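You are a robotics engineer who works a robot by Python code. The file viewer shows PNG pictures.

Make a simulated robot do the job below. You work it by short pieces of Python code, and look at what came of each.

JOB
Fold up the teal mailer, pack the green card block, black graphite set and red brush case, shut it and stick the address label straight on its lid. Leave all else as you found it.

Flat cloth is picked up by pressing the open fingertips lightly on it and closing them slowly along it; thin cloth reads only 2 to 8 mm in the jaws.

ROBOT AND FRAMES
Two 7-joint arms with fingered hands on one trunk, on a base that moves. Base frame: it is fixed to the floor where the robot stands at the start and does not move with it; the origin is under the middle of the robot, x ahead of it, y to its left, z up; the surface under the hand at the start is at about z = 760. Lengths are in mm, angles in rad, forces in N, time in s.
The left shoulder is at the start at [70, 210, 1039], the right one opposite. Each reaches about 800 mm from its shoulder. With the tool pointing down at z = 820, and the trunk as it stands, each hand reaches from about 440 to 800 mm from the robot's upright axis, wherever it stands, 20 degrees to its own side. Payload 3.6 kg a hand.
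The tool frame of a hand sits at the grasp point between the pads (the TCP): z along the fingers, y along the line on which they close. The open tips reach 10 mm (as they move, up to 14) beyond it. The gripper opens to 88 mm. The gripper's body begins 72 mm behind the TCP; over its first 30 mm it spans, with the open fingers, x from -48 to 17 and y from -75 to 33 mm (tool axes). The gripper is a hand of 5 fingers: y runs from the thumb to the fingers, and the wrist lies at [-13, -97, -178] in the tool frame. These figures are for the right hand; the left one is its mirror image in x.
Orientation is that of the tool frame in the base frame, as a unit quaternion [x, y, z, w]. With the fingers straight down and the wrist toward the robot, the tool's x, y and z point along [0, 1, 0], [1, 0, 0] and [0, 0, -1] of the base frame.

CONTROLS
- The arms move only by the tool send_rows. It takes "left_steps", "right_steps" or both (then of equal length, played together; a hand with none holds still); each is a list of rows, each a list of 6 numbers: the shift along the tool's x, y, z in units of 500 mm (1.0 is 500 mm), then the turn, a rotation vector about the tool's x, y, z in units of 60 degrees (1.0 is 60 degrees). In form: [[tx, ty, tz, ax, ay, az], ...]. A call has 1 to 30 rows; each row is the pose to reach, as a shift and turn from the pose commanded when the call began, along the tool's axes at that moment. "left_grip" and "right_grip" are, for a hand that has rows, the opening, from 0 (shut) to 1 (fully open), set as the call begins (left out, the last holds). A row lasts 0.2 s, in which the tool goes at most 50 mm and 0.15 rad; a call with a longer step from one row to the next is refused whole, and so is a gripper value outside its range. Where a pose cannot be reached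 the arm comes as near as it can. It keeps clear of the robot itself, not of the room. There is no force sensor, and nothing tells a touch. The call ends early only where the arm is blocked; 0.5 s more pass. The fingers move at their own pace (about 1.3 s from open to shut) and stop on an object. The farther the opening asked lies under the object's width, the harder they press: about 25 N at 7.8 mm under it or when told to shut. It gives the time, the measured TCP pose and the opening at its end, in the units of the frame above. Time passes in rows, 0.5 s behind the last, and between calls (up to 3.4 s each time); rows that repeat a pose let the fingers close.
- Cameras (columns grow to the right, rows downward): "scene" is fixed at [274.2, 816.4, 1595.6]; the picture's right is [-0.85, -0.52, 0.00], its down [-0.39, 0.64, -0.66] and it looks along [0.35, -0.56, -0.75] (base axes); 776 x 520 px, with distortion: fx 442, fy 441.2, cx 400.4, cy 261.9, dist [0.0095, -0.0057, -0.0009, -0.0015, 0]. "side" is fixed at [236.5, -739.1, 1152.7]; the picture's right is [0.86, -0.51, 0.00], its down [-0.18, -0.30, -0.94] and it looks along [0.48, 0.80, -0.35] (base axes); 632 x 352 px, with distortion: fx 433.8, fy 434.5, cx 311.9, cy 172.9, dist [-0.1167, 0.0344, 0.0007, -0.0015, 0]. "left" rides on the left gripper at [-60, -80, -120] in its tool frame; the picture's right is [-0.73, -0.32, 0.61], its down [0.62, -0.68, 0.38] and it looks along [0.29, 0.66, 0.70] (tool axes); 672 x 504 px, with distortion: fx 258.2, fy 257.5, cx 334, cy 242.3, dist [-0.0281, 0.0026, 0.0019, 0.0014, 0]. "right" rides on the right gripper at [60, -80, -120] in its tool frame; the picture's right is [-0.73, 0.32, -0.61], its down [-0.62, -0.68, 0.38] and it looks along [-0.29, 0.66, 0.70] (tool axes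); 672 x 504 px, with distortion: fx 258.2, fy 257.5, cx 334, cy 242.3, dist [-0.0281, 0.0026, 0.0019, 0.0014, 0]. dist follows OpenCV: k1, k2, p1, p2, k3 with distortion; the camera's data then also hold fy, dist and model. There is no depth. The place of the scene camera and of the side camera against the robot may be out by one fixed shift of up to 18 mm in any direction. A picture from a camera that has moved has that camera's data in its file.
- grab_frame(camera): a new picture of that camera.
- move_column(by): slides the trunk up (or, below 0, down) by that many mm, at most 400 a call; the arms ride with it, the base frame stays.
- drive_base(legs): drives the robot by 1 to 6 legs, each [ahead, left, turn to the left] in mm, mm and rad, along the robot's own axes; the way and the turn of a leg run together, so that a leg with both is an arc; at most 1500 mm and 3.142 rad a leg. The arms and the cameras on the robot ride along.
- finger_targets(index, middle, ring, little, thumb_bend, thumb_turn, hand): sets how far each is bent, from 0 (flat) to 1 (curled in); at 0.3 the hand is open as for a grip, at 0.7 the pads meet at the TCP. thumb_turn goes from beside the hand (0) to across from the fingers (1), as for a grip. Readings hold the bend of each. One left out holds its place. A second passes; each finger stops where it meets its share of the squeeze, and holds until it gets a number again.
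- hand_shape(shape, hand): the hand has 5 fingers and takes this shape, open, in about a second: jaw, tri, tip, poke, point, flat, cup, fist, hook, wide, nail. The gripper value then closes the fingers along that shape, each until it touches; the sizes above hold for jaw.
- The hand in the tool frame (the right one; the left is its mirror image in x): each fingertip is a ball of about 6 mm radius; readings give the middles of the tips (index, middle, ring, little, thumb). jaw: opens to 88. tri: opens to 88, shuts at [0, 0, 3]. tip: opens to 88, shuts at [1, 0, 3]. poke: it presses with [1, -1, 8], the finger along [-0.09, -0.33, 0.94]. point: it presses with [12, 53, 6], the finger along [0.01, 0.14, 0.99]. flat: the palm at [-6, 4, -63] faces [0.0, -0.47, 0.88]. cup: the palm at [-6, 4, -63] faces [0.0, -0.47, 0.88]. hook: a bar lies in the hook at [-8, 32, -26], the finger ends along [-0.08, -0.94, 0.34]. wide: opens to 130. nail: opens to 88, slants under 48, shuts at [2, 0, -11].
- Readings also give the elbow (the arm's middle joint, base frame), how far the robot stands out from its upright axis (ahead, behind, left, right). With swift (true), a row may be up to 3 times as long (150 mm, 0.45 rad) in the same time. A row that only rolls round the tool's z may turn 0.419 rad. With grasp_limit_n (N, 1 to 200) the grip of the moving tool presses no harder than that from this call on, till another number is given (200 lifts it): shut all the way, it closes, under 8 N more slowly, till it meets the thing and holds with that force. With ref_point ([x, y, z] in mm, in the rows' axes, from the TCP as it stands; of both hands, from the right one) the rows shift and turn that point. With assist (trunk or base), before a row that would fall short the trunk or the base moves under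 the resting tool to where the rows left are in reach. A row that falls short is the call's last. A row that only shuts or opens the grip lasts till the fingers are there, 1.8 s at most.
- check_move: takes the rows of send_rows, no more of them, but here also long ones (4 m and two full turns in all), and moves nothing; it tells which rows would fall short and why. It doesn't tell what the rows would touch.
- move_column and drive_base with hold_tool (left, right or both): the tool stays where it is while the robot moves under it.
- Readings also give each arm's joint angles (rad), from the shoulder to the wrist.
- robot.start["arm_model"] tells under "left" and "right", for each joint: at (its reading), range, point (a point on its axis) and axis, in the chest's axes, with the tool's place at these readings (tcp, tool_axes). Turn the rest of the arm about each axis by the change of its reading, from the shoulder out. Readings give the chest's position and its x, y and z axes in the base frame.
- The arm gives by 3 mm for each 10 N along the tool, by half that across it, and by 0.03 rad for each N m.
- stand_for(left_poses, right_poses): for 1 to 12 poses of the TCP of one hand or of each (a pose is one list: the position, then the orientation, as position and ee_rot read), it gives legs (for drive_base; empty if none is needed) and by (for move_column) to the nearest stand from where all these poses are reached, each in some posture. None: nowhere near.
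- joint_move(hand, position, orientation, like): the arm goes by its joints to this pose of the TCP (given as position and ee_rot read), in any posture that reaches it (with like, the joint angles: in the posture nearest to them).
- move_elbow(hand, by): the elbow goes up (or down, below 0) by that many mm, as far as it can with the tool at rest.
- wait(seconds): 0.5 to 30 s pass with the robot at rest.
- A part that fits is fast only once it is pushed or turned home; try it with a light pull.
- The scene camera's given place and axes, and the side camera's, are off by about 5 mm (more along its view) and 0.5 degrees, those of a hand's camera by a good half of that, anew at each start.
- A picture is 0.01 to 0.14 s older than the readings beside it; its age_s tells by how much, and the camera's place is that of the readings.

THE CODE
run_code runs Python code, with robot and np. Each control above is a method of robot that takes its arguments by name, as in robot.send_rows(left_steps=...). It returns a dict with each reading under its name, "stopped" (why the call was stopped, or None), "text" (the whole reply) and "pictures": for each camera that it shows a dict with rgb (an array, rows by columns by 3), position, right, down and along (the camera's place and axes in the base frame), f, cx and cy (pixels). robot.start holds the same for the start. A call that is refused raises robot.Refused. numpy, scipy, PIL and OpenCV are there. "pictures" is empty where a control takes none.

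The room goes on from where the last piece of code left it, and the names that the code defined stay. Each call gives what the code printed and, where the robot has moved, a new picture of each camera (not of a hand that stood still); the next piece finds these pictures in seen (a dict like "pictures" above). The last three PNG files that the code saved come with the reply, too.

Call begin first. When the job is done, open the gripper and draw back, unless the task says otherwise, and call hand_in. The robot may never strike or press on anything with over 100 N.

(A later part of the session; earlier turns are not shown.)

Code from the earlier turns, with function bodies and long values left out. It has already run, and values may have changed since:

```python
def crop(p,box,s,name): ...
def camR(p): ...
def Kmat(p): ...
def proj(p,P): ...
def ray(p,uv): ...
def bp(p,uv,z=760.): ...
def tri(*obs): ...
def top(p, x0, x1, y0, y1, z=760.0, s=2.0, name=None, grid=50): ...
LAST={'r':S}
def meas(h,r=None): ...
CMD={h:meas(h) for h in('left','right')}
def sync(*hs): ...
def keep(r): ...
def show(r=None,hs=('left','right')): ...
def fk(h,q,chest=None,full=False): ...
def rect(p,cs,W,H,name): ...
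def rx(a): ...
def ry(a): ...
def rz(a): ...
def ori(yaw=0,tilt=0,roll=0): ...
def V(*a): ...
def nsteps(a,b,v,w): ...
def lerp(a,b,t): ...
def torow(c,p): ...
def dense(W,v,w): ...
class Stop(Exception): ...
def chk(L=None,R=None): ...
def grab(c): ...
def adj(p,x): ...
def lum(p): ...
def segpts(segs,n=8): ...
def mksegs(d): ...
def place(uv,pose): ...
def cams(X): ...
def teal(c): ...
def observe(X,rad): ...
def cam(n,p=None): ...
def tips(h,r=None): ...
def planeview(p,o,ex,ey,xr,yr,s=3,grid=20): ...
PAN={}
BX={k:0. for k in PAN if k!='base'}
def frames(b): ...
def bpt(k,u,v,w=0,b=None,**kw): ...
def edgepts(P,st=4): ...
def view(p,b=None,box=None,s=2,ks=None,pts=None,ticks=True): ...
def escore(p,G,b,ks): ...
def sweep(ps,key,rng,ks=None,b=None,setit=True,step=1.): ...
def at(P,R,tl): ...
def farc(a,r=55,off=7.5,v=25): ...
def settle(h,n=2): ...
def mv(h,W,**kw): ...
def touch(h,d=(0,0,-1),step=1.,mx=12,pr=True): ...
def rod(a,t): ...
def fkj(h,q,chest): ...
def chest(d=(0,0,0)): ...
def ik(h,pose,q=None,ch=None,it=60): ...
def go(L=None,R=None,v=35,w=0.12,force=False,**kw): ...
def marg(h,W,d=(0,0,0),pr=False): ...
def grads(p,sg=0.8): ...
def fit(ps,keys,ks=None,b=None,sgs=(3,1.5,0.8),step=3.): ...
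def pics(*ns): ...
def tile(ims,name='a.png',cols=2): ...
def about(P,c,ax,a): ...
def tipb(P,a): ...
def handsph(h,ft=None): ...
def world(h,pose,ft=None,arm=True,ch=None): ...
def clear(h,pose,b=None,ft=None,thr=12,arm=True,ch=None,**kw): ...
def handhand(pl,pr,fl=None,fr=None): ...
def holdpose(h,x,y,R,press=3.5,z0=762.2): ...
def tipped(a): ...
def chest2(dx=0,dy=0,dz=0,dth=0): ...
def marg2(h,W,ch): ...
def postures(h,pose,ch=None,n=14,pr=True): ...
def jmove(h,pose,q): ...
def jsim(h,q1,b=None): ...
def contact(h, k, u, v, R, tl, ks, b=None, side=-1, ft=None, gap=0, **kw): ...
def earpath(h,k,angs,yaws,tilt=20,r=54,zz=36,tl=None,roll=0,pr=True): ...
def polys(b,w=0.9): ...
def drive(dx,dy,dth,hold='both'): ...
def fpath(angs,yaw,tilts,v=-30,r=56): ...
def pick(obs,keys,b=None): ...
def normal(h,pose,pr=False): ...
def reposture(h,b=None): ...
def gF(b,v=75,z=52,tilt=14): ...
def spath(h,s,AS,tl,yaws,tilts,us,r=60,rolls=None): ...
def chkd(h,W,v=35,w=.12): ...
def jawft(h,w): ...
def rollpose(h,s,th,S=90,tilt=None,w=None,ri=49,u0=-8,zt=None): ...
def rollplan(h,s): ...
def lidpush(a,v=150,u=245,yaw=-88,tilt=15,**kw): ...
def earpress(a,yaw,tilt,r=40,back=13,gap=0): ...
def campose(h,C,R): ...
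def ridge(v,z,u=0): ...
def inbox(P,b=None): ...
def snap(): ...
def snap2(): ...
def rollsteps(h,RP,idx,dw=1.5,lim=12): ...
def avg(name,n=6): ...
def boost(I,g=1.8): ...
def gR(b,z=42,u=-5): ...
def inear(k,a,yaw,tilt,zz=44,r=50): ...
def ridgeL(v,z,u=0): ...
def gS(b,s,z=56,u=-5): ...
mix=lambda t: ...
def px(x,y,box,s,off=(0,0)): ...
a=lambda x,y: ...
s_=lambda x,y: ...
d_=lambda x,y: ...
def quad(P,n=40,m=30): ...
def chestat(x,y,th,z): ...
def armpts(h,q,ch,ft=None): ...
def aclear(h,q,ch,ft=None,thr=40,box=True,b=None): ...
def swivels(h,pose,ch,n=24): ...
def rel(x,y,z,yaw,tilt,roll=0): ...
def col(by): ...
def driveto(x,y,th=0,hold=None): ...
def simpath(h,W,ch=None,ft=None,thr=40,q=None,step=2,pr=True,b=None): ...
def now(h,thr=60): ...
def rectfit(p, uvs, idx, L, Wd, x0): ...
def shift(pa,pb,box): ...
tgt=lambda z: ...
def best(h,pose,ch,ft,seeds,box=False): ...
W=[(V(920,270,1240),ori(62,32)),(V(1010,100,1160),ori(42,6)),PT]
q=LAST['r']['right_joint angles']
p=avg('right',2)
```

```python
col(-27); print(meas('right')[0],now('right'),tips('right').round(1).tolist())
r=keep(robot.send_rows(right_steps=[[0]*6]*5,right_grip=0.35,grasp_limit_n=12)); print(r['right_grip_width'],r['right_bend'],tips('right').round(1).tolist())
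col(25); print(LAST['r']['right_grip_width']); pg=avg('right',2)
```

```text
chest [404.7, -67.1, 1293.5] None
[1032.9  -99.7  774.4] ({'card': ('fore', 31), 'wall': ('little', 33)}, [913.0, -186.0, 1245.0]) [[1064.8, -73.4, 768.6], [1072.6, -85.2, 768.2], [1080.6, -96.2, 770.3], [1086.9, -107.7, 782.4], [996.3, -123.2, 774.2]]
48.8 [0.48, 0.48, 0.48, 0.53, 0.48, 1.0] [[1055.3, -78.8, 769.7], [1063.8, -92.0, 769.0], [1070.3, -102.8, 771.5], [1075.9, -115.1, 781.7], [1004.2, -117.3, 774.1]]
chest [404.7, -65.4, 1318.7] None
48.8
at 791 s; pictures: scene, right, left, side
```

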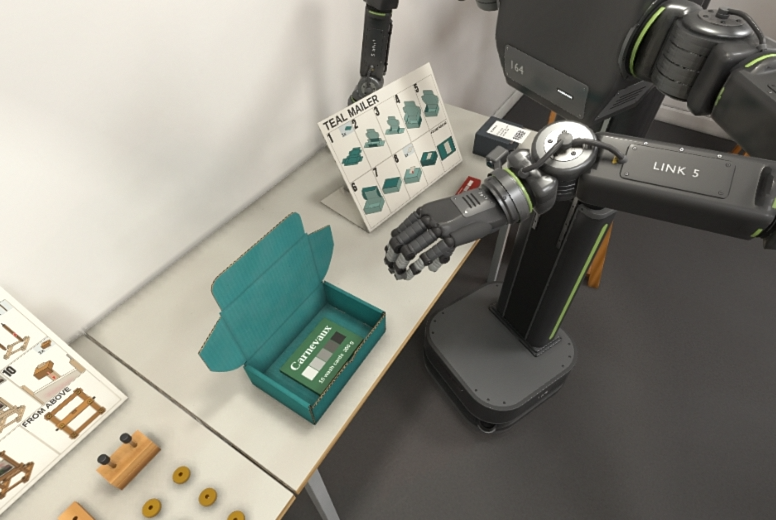

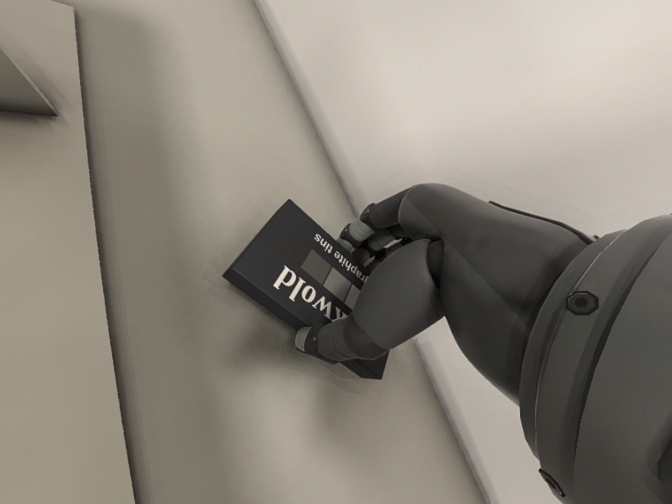

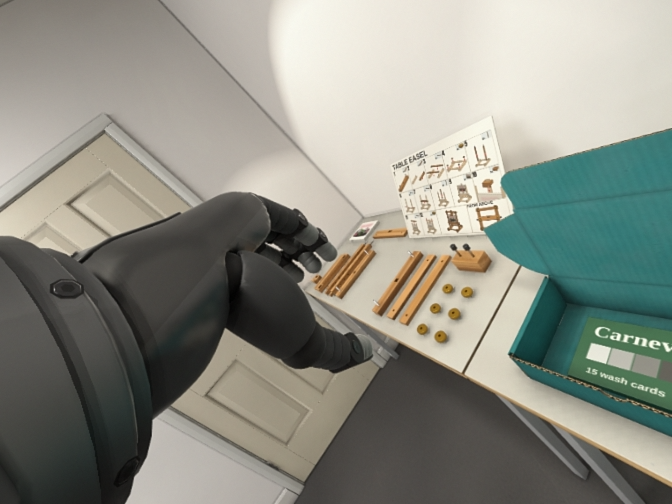

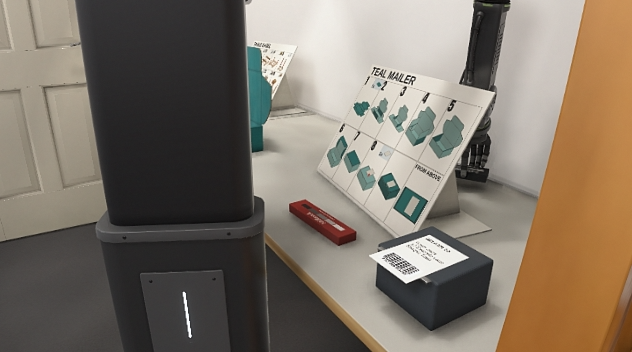

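```python
col(1390-chest()[0][2]); print(now('right'))
W=[(V(1036,-99,905),ori(32.5,-10)),(V(1038,-98,950),ori(33,-12)),(V(1036,-98,1020),ori(33,-10)),(V(1030,-92,1110),ori(33,-6))]
print(chkd('right',W))
for p_ in W:
    go(R=p_,v=14); print(now('right'),LAST['r']['right_joint angles'],LAST['r']['right_grip_width'])
```

```text
chest [404.8, -66.3, 1389.6] None
({'card': ('cam', 27), 'wall': ('ring', 39)}, [914.0, -188.0, 1343.0])
every row is in reach
({'card': ('cam', 40), 'wall': ('ring', 31)}, [900.0, -224.0, 1368.0]) [1.23, 1.614, -2.407, 1.546, -0.113, -0.195, 2.173] 49.8
({'wall': ('ring', 30)}, [892.0, -248.0, 1398.0]) [0.824, 1.738, -1.888, 1.66, 0.621, -0.202, 1.393] 49.8
({'wall': ('ring', 34)}, [869.0, -262.0, 1453.0]) [0.641, 1.925, -1.628, 1.847, 0.785, -0.244, 1.243] 49.3
({'wall': ('ring', 42)}, [836.0, -275.0, 1525.0]) [0.515, 2.183, -1.435, 2.04, 0.935, -0.216, 1.175] 49.3
at 799 s; pictures: scene, right, left, side
```

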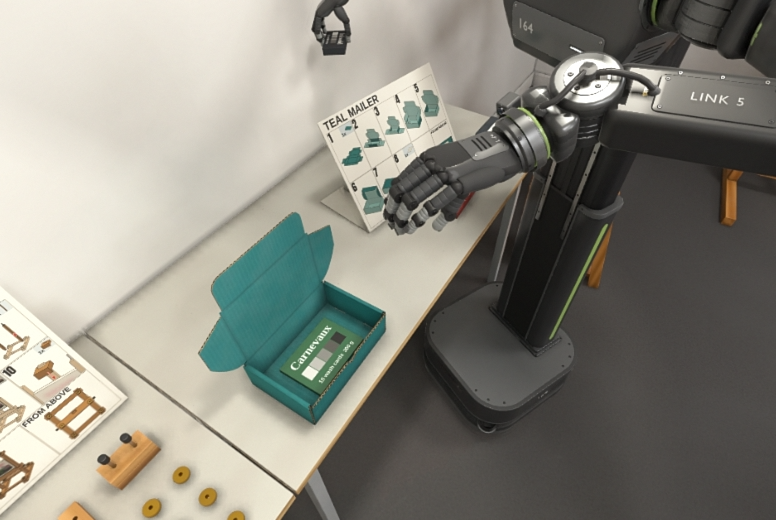

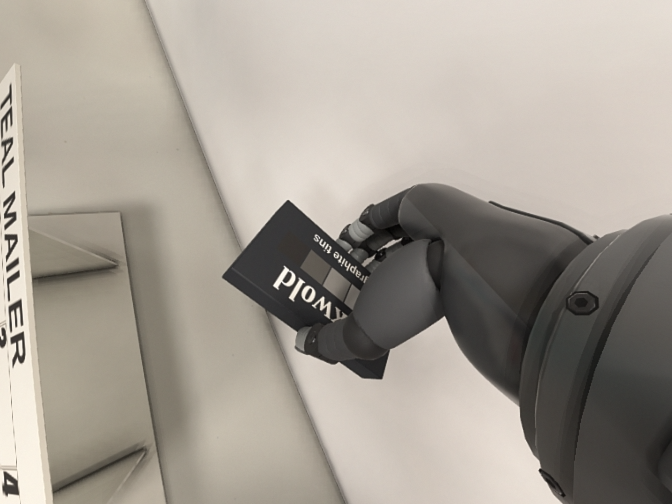

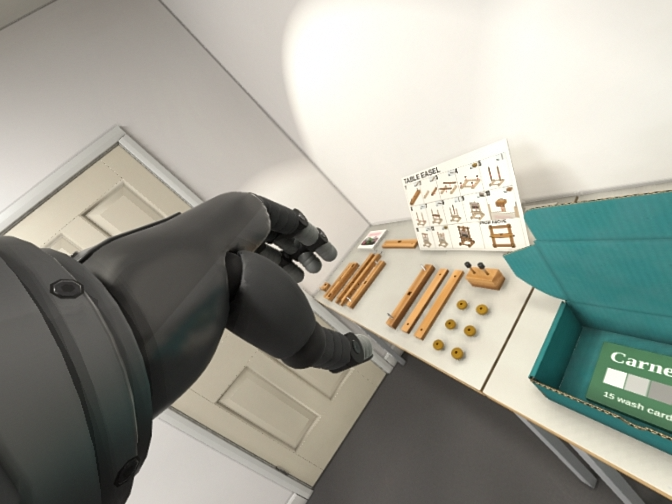

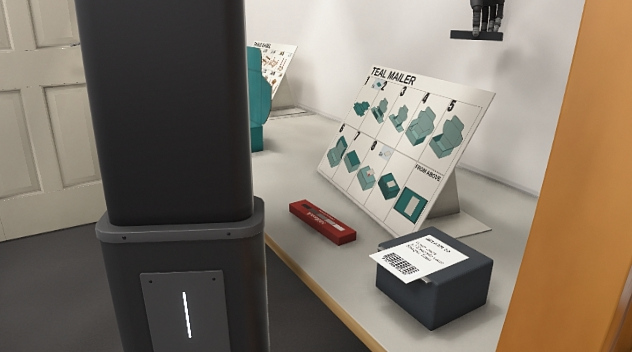

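```python
import inspect
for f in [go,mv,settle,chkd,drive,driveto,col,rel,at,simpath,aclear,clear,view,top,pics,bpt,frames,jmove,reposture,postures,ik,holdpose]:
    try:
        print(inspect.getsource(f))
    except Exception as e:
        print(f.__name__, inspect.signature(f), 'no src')
print(BX)
show()
```

```text
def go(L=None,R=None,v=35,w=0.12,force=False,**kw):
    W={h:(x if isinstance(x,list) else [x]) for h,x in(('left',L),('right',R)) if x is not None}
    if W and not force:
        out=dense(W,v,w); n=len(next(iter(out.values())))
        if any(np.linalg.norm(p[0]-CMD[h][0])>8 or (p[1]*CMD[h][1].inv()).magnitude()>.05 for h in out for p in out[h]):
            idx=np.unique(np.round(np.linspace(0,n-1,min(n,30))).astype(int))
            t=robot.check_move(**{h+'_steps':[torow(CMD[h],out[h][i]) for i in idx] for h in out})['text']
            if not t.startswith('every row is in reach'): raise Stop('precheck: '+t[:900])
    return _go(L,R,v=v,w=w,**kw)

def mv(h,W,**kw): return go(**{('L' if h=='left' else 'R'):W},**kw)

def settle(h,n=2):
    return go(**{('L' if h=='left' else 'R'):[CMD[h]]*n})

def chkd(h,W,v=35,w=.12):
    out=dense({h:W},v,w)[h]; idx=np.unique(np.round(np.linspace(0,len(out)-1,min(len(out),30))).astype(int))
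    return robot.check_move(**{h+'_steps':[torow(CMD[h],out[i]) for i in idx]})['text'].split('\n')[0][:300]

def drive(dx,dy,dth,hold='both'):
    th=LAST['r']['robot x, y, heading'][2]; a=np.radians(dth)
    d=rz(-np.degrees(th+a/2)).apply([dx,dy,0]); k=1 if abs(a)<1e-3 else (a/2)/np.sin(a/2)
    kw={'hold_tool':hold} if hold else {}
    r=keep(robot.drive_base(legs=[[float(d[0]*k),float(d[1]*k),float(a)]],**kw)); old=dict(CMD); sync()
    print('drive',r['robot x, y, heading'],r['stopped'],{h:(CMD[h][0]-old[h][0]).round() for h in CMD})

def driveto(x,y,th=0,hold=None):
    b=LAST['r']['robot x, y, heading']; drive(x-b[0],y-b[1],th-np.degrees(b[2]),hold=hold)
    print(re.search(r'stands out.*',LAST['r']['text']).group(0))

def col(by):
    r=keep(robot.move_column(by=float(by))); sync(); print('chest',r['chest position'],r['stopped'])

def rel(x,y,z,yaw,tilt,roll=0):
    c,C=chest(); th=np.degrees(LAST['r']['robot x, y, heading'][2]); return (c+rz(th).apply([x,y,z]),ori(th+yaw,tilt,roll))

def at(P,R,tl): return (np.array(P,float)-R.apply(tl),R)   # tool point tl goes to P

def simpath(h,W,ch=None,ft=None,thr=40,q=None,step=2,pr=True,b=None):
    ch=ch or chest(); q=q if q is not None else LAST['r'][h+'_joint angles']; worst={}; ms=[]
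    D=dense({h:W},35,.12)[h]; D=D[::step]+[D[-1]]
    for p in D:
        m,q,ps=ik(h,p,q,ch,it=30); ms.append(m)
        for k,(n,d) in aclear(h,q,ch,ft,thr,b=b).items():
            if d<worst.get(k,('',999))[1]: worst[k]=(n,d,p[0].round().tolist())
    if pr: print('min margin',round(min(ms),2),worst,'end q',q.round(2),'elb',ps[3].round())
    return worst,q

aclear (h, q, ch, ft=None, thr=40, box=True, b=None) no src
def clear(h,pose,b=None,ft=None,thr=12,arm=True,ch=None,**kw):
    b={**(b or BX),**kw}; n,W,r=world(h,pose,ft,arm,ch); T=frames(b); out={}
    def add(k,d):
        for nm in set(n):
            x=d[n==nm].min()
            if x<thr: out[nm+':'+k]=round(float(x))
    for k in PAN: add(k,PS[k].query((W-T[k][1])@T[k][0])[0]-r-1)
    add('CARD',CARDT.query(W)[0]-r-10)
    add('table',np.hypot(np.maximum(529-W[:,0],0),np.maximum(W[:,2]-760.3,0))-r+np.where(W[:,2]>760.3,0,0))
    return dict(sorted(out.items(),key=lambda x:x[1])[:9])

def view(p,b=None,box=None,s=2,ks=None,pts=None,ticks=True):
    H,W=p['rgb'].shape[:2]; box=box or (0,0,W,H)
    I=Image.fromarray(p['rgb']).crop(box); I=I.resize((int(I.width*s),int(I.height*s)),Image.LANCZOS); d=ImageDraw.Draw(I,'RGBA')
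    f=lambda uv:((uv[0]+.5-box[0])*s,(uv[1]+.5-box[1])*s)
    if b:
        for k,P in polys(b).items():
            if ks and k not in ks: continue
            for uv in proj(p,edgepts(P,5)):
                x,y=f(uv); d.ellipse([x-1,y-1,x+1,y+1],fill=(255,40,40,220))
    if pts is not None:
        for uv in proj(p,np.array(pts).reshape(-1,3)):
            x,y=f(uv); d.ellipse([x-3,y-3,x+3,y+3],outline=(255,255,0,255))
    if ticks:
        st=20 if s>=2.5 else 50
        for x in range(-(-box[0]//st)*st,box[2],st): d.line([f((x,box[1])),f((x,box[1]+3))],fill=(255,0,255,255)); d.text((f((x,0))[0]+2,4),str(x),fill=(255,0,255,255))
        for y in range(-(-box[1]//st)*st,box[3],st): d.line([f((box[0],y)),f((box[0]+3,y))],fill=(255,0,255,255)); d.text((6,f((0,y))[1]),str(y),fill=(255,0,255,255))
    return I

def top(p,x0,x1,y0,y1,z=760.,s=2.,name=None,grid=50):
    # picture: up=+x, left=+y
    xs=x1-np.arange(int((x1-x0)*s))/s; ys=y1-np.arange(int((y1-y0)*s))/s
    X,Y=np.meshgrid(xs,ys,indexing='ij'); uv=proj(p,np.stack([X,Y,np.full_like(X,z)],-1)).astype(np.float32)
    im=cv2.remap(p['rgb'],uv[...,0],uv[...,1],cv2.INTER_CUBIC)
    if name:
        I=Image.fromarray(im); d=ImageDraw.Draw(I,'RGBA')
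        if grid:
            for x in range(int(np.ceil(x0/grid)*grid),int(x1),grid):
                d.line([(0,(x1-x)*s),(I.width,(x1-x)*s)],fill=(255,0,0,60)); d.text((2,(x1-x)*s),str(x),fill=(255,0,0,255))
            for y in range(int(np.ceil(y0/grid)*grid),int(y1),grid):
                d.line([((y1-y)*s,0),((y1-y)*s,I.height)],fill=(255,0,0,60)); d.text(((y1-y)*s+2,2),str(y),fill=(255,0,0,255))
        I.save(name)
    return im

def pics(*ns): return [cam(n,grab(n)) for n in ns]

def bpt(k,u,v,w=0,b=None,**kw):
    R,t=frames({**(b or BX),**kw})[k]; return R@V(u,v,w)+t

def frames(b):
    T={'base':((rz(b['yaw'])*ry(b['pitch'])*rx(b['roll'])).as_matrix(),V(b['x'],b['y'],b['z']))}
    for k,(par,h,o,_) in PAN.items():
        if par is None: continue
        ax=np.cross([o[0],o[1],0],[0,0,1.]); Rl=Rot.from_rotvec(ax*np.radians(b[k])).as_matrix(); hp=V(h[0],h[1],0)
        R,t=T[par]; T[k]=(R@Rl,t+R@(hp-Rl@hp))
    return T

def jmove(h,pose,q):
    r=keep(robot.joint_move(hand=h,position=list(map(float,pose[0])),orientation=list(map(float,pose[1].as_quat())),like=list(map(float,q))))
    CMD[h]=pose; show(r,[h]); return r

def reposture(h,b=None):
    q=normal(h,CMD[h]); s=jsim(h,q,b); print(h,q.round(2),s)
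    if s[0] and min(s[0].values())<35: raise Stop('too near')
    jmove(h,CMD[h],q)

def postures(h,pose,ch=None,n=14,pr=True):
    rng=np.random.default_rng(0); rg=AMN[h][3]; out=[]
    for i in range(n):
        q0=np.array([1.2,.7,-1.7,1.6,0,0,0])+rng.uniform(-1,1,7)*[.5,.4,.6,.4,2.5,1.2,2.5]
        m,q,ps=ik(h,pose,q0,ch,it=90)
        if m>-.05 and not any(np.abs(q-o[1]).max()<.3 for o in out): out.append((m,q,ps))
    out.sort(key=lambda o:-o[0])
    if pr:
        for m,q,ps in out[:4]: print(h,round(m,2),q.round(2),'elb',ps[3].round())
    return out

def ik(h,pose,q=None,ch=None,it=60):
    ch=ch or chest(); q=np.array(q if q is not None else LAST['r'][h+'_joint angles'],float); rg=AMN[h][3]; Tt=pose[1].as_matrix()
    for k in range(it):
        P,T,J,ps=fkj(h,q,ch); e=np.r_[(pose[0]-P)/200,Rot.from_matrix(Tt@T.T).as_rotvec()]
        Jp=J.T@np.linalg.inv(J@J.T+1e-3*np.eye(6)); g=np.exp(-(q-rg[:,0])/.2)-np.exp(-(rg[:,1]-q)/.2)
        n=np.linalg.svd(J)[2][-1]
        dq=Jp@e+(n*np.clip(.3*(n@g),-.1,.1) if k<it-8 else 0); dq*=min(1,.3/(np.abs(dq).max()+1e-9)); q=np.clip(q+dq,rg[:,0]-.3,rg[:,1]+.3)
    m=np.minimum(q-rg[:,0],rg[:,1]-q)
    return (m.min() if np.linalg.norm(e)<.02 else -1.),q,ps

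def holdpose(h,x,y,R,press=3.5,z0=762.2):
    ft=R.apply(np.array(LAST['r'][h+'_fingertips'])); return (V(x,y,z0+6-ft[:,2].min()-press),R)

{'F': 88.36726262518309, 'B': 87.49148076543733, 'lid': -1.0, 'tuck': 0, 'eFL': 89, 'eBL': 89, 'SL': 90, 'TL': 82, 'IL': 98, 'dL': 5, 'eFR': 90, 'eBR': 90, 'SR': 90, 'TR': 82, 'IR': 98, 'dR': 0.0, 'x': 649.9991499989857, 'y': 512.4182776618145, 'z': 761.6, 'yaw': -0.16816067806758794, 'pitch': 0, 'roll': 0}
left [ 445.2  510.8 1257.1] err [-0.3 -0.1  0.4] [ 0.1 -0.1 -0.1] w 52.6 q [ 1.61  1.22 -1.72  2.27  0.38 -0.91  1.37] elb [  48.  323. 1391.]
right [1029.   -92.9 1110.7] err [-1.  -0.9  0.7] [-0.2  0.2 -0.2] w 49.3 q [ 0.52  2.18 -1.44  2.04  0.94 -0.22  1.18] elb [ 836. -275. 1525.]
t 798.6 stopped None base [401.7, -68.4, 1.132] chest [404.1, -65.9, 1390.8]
at 799 s; pictures: none, as the robot has not moved
```

```python
ps=pics('scene','side','left','right')
view(ps[0],s=2).save('a.png'); view(ps[1],s=2).save('b.png'); tile([view(ps[2],s=1.3),view(ps[3],s=1.3)]).save('c.png')
print(LAST['r']['text'])
print(PAN)
```

```text
Traceback (most recent call last):
  File "code191", line 2, in <module>
    view(ps[0],s=2).save('a.png'); view(ps[1],s=2).save('b.png'); tile([view(ps[2],s=1.3),view(ps[3],s=1.3)]).save('c.png')
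                                                                  ^^^^^^^^^^^^^^^^^^^^^^^^^^^^^^^^^^^^^^^^^^^^^^^^
AttributeError: 'NoneType' object has no attribute 'save'
at 799 s; pictures: b.png, a.png
```

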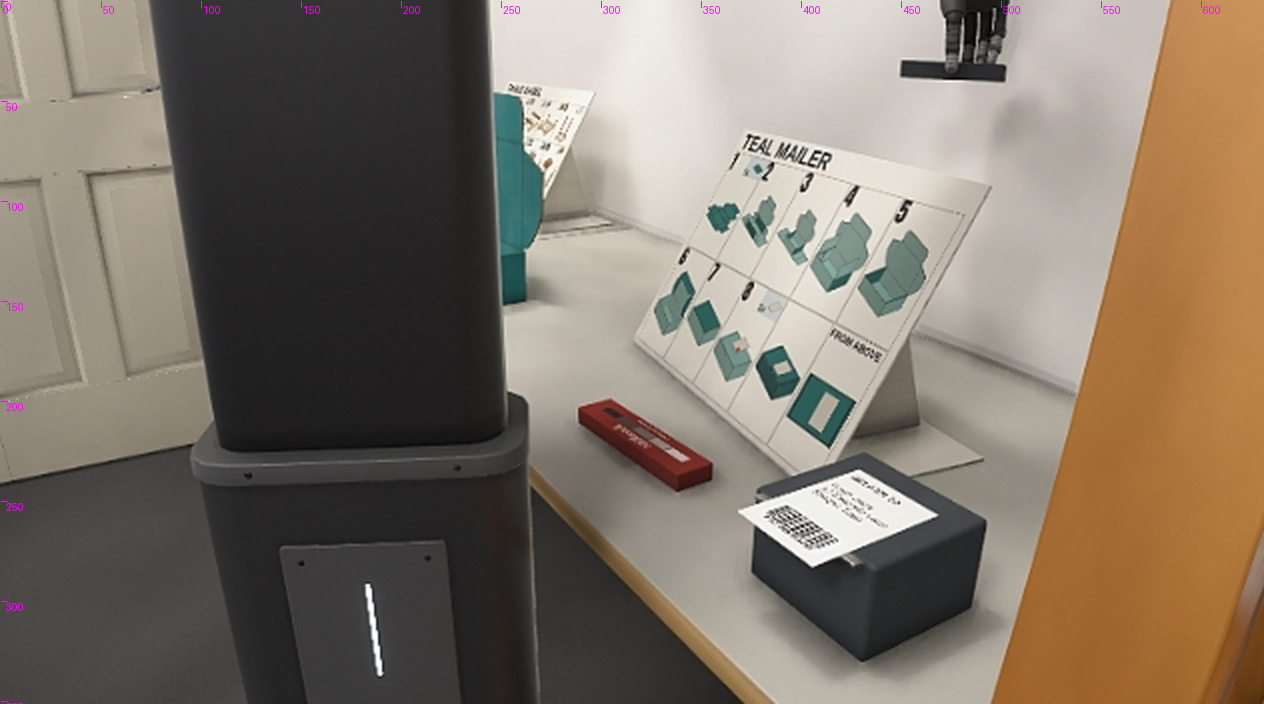

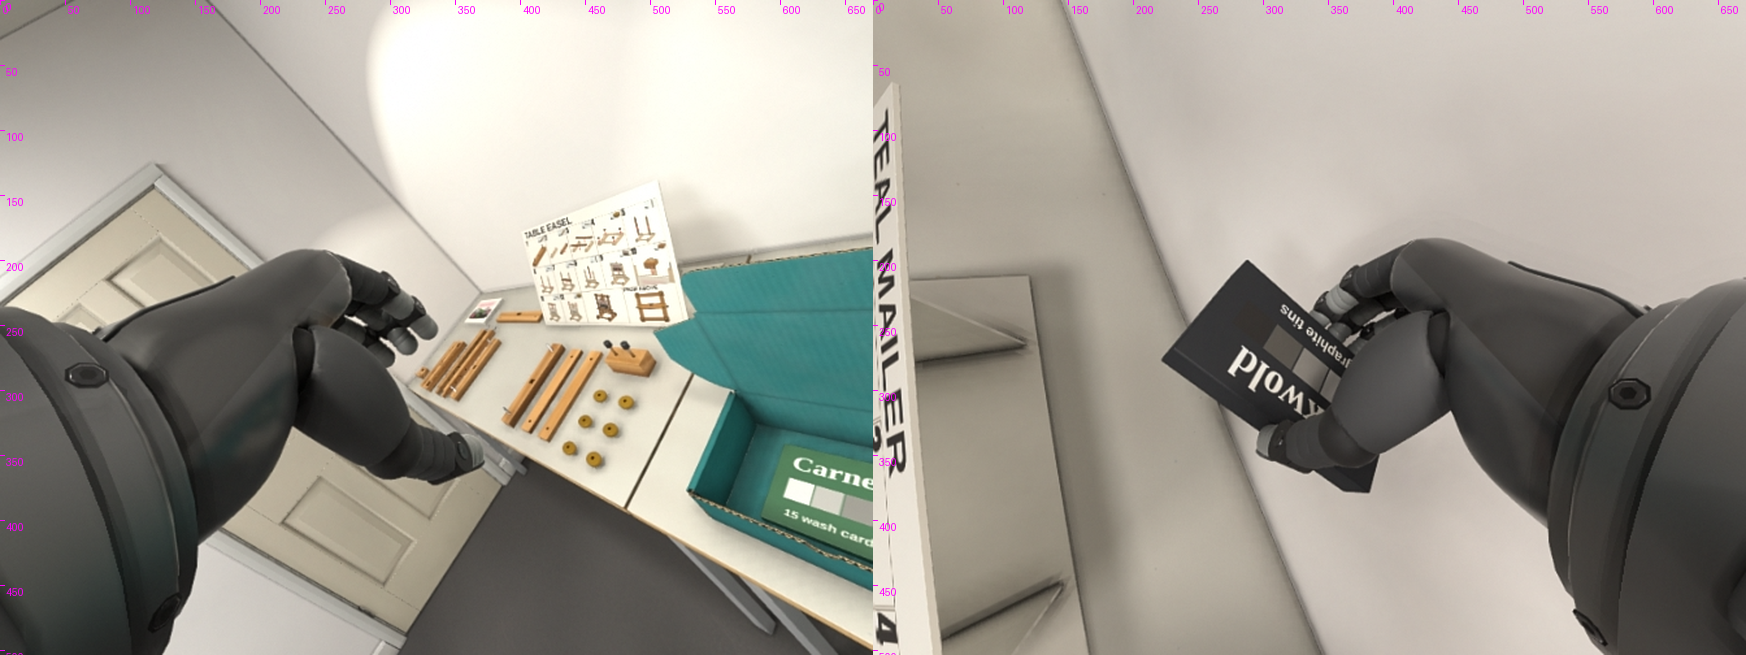

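```python
W=[(V(1010,100,1160),ori(42,6)),(V(920,270,1240),ori(62,25))]
simpath('right',W); print(chkd('right',W))
print(rel(520,-170,-60,20,65)[0])
print(LAST['r']['text'])
print(PAN)
```

```text
min margin 0.27 {} end q [ 0.88  1.43 -0.95  2.23  0.52 -0.93  1.15] elb [ 921. -165. 1361.]
every row is in reach
[ 778.91689728  332.61260145 1330.8       ]
time_s: 798.6
left_position: [445.2, 510.8, 1257.1]
left_ee_rot: [0.29, 0.921, 0.248, 0.077]
left_grip_width: 52.6
left_shape: jaw
left_bend: [0.46, 0.46, 0.46, 0.47, 0.46, 0.99]
left_fingertips: [[-4.9, 32.1, 2.8], [9.8, 32.7, 2.9], [22.8, 32.9, 0.3], [35.0, 33.1, -9.8], [-0.3, -33.0, 3.1]]
left_joint angles: [1.609, 1.216, -1.716, 2.271, 0.377, -0.908, 1.367]
left_elbow: [47.8, 323.0, 1390.7]
right_position: [1029.0, -92.9, 1110.7]
right_ee_rot: [0.478, 0.877, -0.048, -0.026]
right_grip_width: 49.3
right_shape: jaw
right_bend: [0.48, 0.48, 0.48, 0.53, 0.48, 0.99]
right_fingertips: [[4.8, 30.0, 4.3], [-8.9, 30.4, 4.2], [-22.9, 29.8, 0.3], [-36.2, 27.1, -9.8], [-0.1, -33.4, 2.7]]
right_joint angles: [0.515, 2.183, -1.435, 2.04, 0.935, -0.216, 1.175]
right_elbow: [836.2, -274.6, 1525.1]
right joints allow a turn about the tool's z of: [3.142, -2.094]
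trunk travel left (down, up): [-926.0, 14.0]
robot x, y, heading: [401.7, -68.4, 1.132]
stands out: [586.0, 267.0, 553.0, 640.0]
chest position: [404.1, -65.9, 1390.8]
chest axes: [[0.4239, 0.9057, -0.0014], [-0.9057, 0.4239, 0.0005], [0.0011, 0.001, 1.0]]
{'base': (None, None, None, [(-77.5, -121.5), (78.5, -121.5), (78.5, 121.5), (-77.5, 121.5)]), 'F': ('base', (-77.5, 0), (-1, 0), [(-77.5, -119), (-150.2, -119), (-150.2, -10), (-141, -6), (-141, 6), (-150.2, 10), (-150.2, 119), (-77.5, 119)]), 'B': ('base', (78.5, 0), (1, 0), [(78.5, -118.5), (152.5, -118.5), (152.5, 118.5), (78.5, 118.5)]), 'lid': ('B', (152.5, 0), (1, 0), [(152.5, -109.5), (304, -109.5), (304, 109.5), (152.5, 109.5)]), 'tuck': ('lid', (304, 0), (1, 0), [(304, -105), (357, -105), (369, -99), (374, -87), (374, 87), (369, 99), (357, 105), (304, 105)]), 'eFL': ('F', (0, 118.5), (0, 1), [(-80.5, 118.5), (-80.5, 187), (-85, 191.5), (-132, 191.5), (-145, 166), (-148.5, 118.5)]), 'eBL': ('B', (0, 118.5), (0, 1), [(81.5, 118.5), (81.5, 187), (86, 191.5), (134, 191.5), (146.8, 166), (149.6, 118.5)]), 'SL': ('base', (0, 121.5), (0, 1), [(-78, 121.5), (-78, 195), (79.5, 195), (79.5, 121.5)]), 'TL': ('SL', (0, 195), (0, 1), [(-74, 195), (-74, 201.5), (76, 201.5), (76, 195)]), 'IL': ('TL', (0, 201.5), (0, 1), [(-74, 201.5), (-71.3, 272.4), (72.9, 272.4), (76, 201.5)]), 'dL': ('lid', (0, 109.5), (0, 1), [(154, 109.5), (161, 129), (177, 147), (196, 161), (218, 173.8), (275, 173.8), (297.5, 109.5)]), 'eFR': ('F', (0, -118.5), (0, -1), [(-80.5, -118.5), (-80.5, -187), (-85, -191.5), (-132, -191.5), (-145, -166), (-148.5, -118.5)]), 'eBR': ('B', (0, -118.5), (0, -1), [(81.5, -118.5), (81.5, -187), (86, -191.5), (134, -191.5), (146.8, -166), (149.6, -118.5)]), 'SR': ('base', (0, -121.5), (0, -1), [(-78, -121.5), (-78,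 -195), (79.5, -195), (79.5, -121.5)]), 'TR': ('SR', (0, -195), (0, -1), [(-74, -195), (-74, -201.5), (76, -201.5), (76, -195)]), 'IR': ('TR', (0, -201.5), (0, -1), [(-74, -201.5), (-71.3, -272.4), (72.9, -272.4), (76, -201.5)]), 'dR': ('lid', (0, -109.5), (0, -1), [(154, -109.5), (161, -129), (177, -147), (196, -161), (218, -173.8), (275, -173.8), (297.5, -109.5)])}
at 799 s; pictures: scene, side
```

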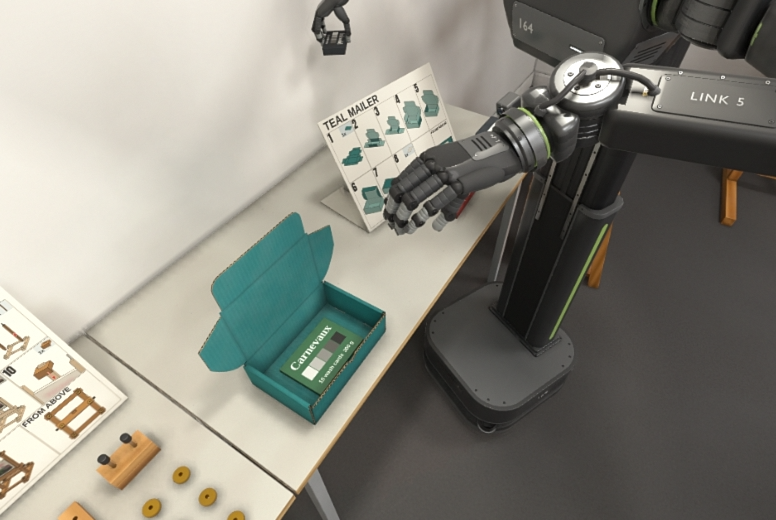

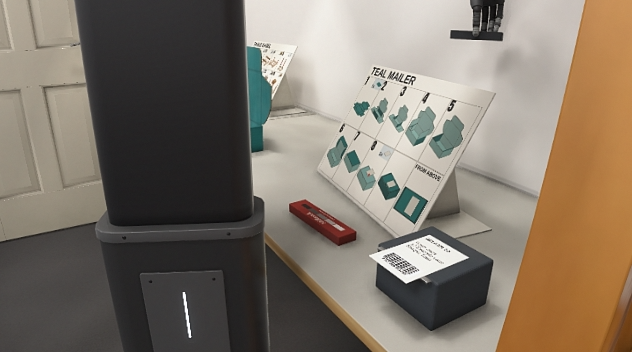

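```python
go(R=W,v=25,w=.08)
driveto(290,-40,65)
show()
```

```text
drive [290.3, -39.6, 1.14] None {'left': array([-115.,   30.,    2.]), 'right': array([-112.,   30.,    3.])}
stands out: [586.0, 267.0, 552.0, 583.0]
left [ 330.8  541.4 1258.2] err [0. 0. 0.] [0. 0. 0.] w 52.6 q [ 1.61  1.22 -1.72  2.27  0.38 -0.91  1.36] elb [ -64.  351. 1393.]
right [ 808.2  300.5 1242.6] err [0. 0. 0.] [0. 0. 0.] w 49.1 q [ 0.82  1.44 -0.88  2.24  0.53 -0.93  1.14] elb [ 810. -135. 1360.]
t 804.7 stopped None base [290.3, -39.6, 1.14] chest [292.2, -36.4, 1391.5]
at 805 s; pictures: scene, right, left, side
```

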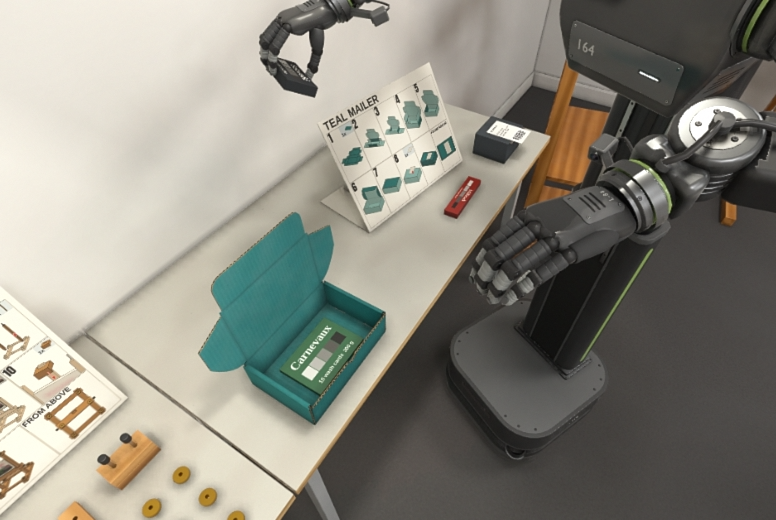

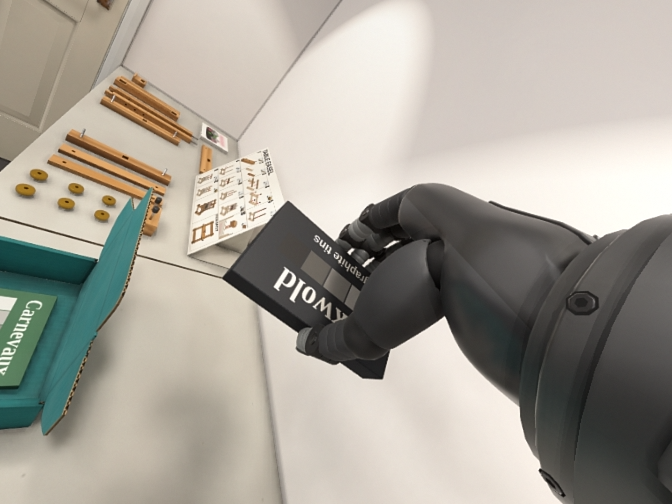

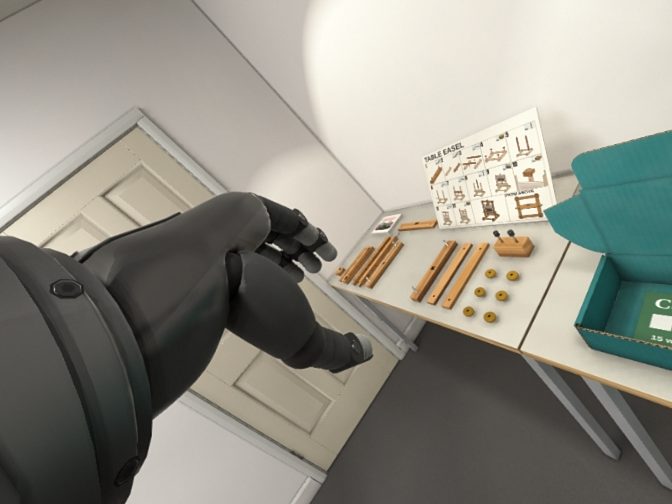

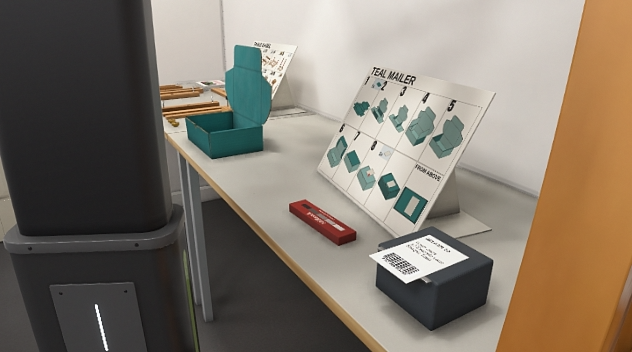

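```python
driveto(150,60,0)
show()
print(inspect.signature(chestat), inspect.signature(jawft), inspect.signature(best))
for x in (625,640,655,670,678,685):
    for w in (49,62):
        print(x,w,clear('right',(V(x,511,788),ori(0,-4.5)),ft=jawft('right',w),arm=False,thr=15))
```

```text
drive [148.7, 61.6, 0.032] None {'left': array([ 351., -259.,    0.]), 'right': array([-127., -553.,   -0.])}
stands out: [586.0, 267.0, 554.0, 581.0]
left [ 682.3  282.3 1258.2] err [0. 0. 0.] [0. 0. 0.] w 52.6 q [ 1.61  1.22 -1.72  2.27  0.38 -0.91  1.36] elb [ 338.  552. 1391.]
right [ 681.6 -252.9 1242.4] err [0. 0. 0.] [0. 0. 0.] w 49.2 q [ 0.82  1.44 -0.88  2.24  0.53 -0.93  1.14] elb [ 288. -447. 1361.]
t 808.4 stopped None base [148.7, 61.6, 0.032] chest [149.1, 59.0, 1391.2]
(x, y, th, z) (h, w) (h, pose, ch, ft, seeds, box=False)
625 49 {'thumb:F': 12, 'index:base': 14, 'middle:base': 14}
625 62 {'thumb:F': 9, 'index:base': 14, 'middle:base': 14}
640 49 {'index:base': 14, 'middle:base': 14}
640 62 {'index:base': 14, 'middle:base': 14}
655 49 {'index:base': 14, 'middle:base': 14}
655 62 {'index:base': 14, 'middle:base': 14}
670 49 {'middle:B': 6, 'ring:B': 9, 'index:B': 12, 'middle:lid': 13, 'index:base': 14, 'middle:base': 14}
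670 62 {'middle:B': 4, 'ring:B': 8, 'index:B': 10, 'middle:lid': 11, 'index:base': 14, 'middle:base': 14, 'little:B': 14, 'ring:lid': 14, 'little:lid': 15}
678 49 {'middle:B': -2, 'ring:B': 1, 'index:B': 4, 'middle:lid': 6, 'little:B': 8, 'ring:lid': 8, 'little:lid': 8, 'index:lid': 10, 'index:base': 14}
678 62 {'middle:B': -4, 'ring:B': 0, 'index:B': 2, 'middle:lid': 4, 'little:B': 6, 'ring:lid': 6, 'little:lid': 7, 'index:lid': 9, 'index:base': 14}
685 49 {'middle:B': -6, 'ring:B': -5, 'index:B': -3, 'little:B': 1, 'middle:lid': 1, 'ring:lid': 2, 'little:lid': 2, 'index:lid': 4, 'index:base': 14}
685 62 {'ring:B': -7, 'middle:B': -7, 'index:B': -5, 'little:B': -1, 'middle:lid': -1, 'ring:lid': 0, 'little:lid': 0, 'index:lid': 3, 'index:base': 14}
at 808 s; pictures: scene, right, left, side
```

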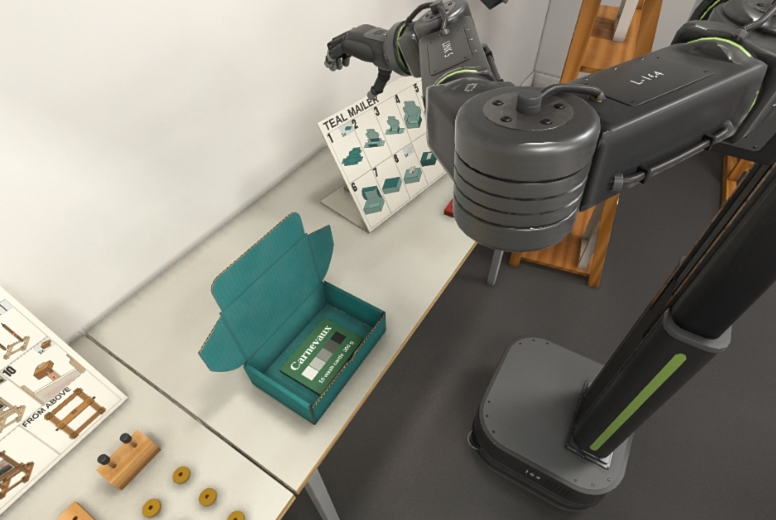

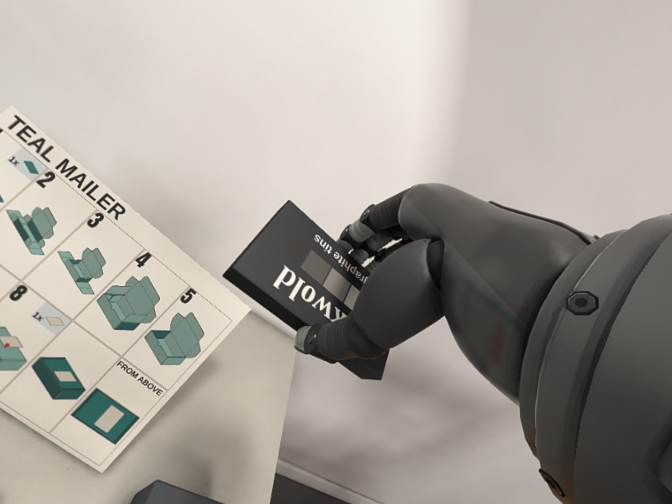

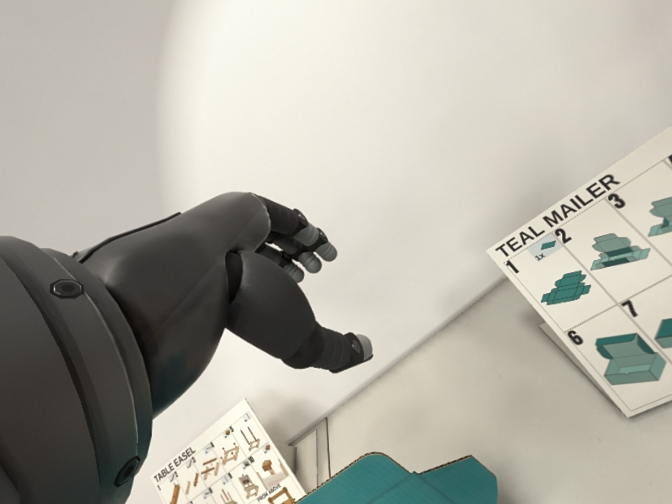

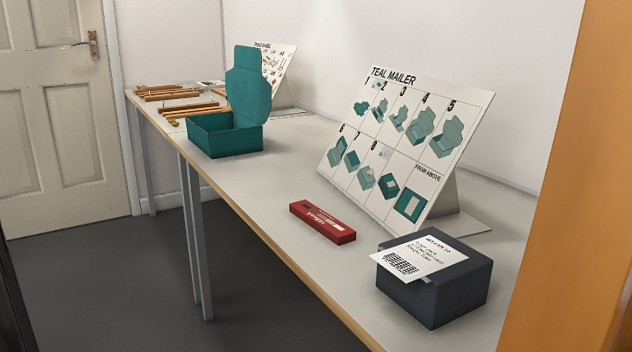

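```python
pl=(V(668,511,788),ori(0,-4.5))
for (x,y,z) in [(115,735,1250),(115,735,1300),(100,640,1250),(100,640,1300),(85,560,1250),(85,560,1300)]:
    ch=chestat(x,y,0,z)
    q=LAST['r']['right_joint angles']
    r=[]
    for P in [(V(640,y-250,z-200),ori(0,15)),(V(650,511,930),ori(0,-4.5)),pl,(V(618,511,788),ori(0,-4.5))]:
        m,q,ps=ik('right',P,q,ch,it=80); r.append(round(m,2))
    print((x,y,z),r,q.round(2),ps[3].round())
```

```text
(115, 735, 1250) [np.float64(0.33), np.float64(0.46), np.float64(0.69), np.float64(0.6)] [ 0.99  0.85 -1.7   1.64  0.46 -0.82  1.33] [ 368.  313. 1126.]
(115, 735, 1300) [np.float64(0.33), np.float64(0.51), np.float64(0.78), np.float64(0.68)] [ 0.85  0.77 -1.62  1.47  0.38 -0.73  1.31] [ 363.  332. 1141.]
(100, 640, 1250) [np.float64(0.35), np.float64(0.42), np.float64(0.59), np.float64(0.48)] [ 1.09  0.59 -1.82  1.56  0.48 -0.93  1.49] [ 405.  282. 1121.]
(100, 640, 1300) [np.float64(0.35), np.float64(0.44), np.float64(0.68), np.float64(0.56)] [ 0.93  0.53 -1.71  1.39  0.39 -0.85  1.44] [ 389.  300. 1131.]
(85, 560, 1250) [np.float64(0.37), np.float64(0.41), np.float64(0.55), np.float64(0.44)] [ 1.14  0.34 -1.88  1.4   0.55 -0.97  1.55] [ 420.  272. 1119.]
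(85, 560, 1300) [np.float64(0.37), np.float64(0.42), np.float64(0.57), np.float64(0.51)] [ 0.96  0.29 -1.74  1.21  0.44 -0.9   1.46] [ 397.  289. 1124.]
at 808 s; pictures: none, as the robot has not moved
```

```python
driveto(100,600,0)
col(-90)
show()
W=[(V(620,400,1050),ori(0,10)),(V(640,511,920),ori(0,-4.5))]
simpath('right',W); print(chkd('right',W))
go(R=W,v=25,w=.08)
```

```text
drive [97.8, 605.5, -0.002] None {'left': array([-40., 533.,  -1.]), 'right': array([-58., 533.,   2.])}
stands out: [585.0, 267.0, 555.0, 580.0]
chest [104.0, 605.2, 1302.4] None
left [ 643.3  812.9 1168. ] err [0. 0. 0.] [0. 0. 0.] w 52.6 q [ 1.61  1.22 -1.72  2.27  0.37 -0.91  1.37] elb [ 306. 1093. 1303.]
right [ 624.8  278.6 1153.4] err [0. 0. 0.] [0. 0. 0.] w 49.3 q [ 0.83  1.44 -0.89  2.24  0.53 -0.93  1.15] elb [ 230.   97. 1275.]
t 813.8 stopped None base [97.8, 605.6, -0.002] chest [104.0, 605.2, 1302.4]
min margin 0.24 {} end q [ 1.38  0.52 -1.95  1.66  0.7  -1.01  1.54] elb [ 442.  264. 1238.]
every row is in reach
at 818 s; pictures: scene, right, left, side
```

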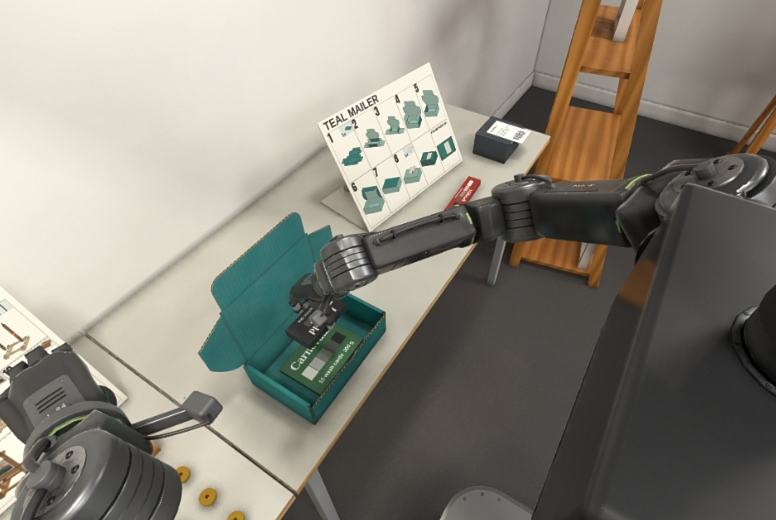

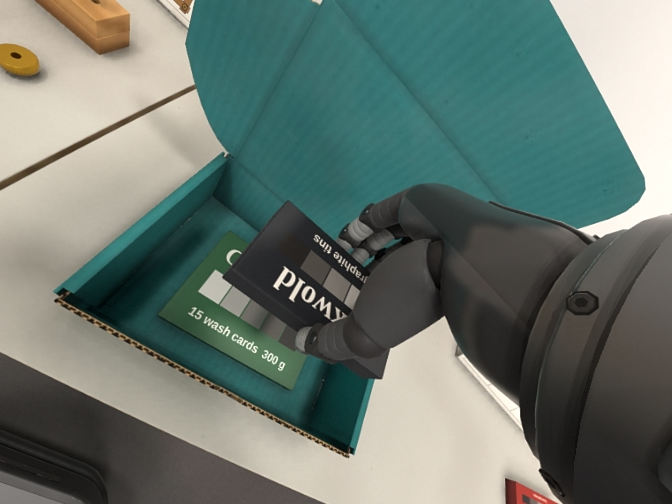

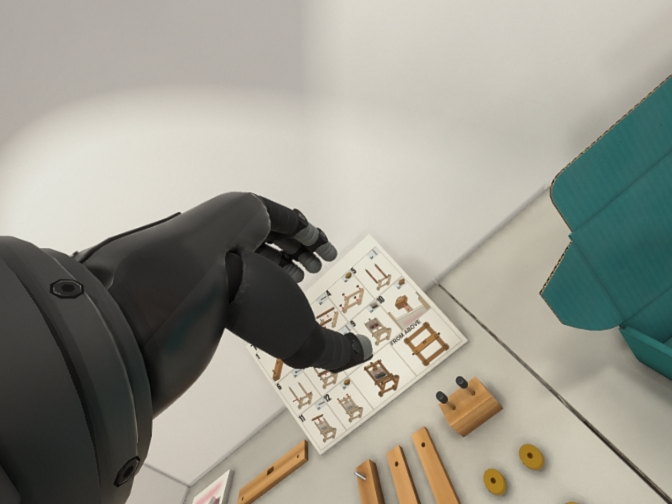

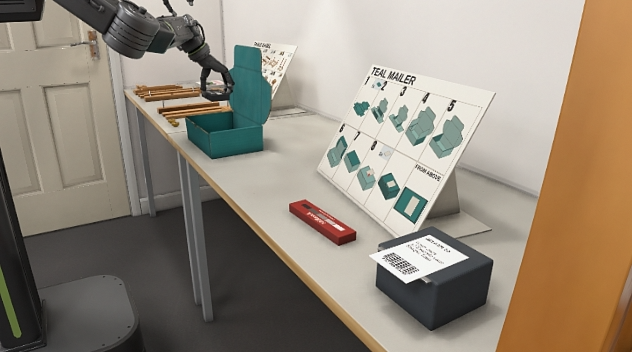

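```python
p,=pics('right')
P,R=meas('right')[:2] if isinstance(meas('right'),tuple) else (None,None)
print(P)
cs=[P+V(dx,dy,dz) for dx in(-27,27) for dy in(-52,52) for dz in(5,-14)]
view(p,BX,(30,100,480,480),3.2,pts=cs).save('a.png')
print(clear('right',(V(667,511,788),ori(0,-4.5)),ft=jawft('right',60),thr=25))
```

```text
[639.7 512.4 920.2]
{'middle:B': 7, 'ring:B': 11, 'index:B': 13, 'index:base': 14, 'middle:base': 14, 'middle:lid': 14, 'ring:lid': 16, 'index:table': 16, 'middle:table': 16}
at 818 s; pictures: a.png
```

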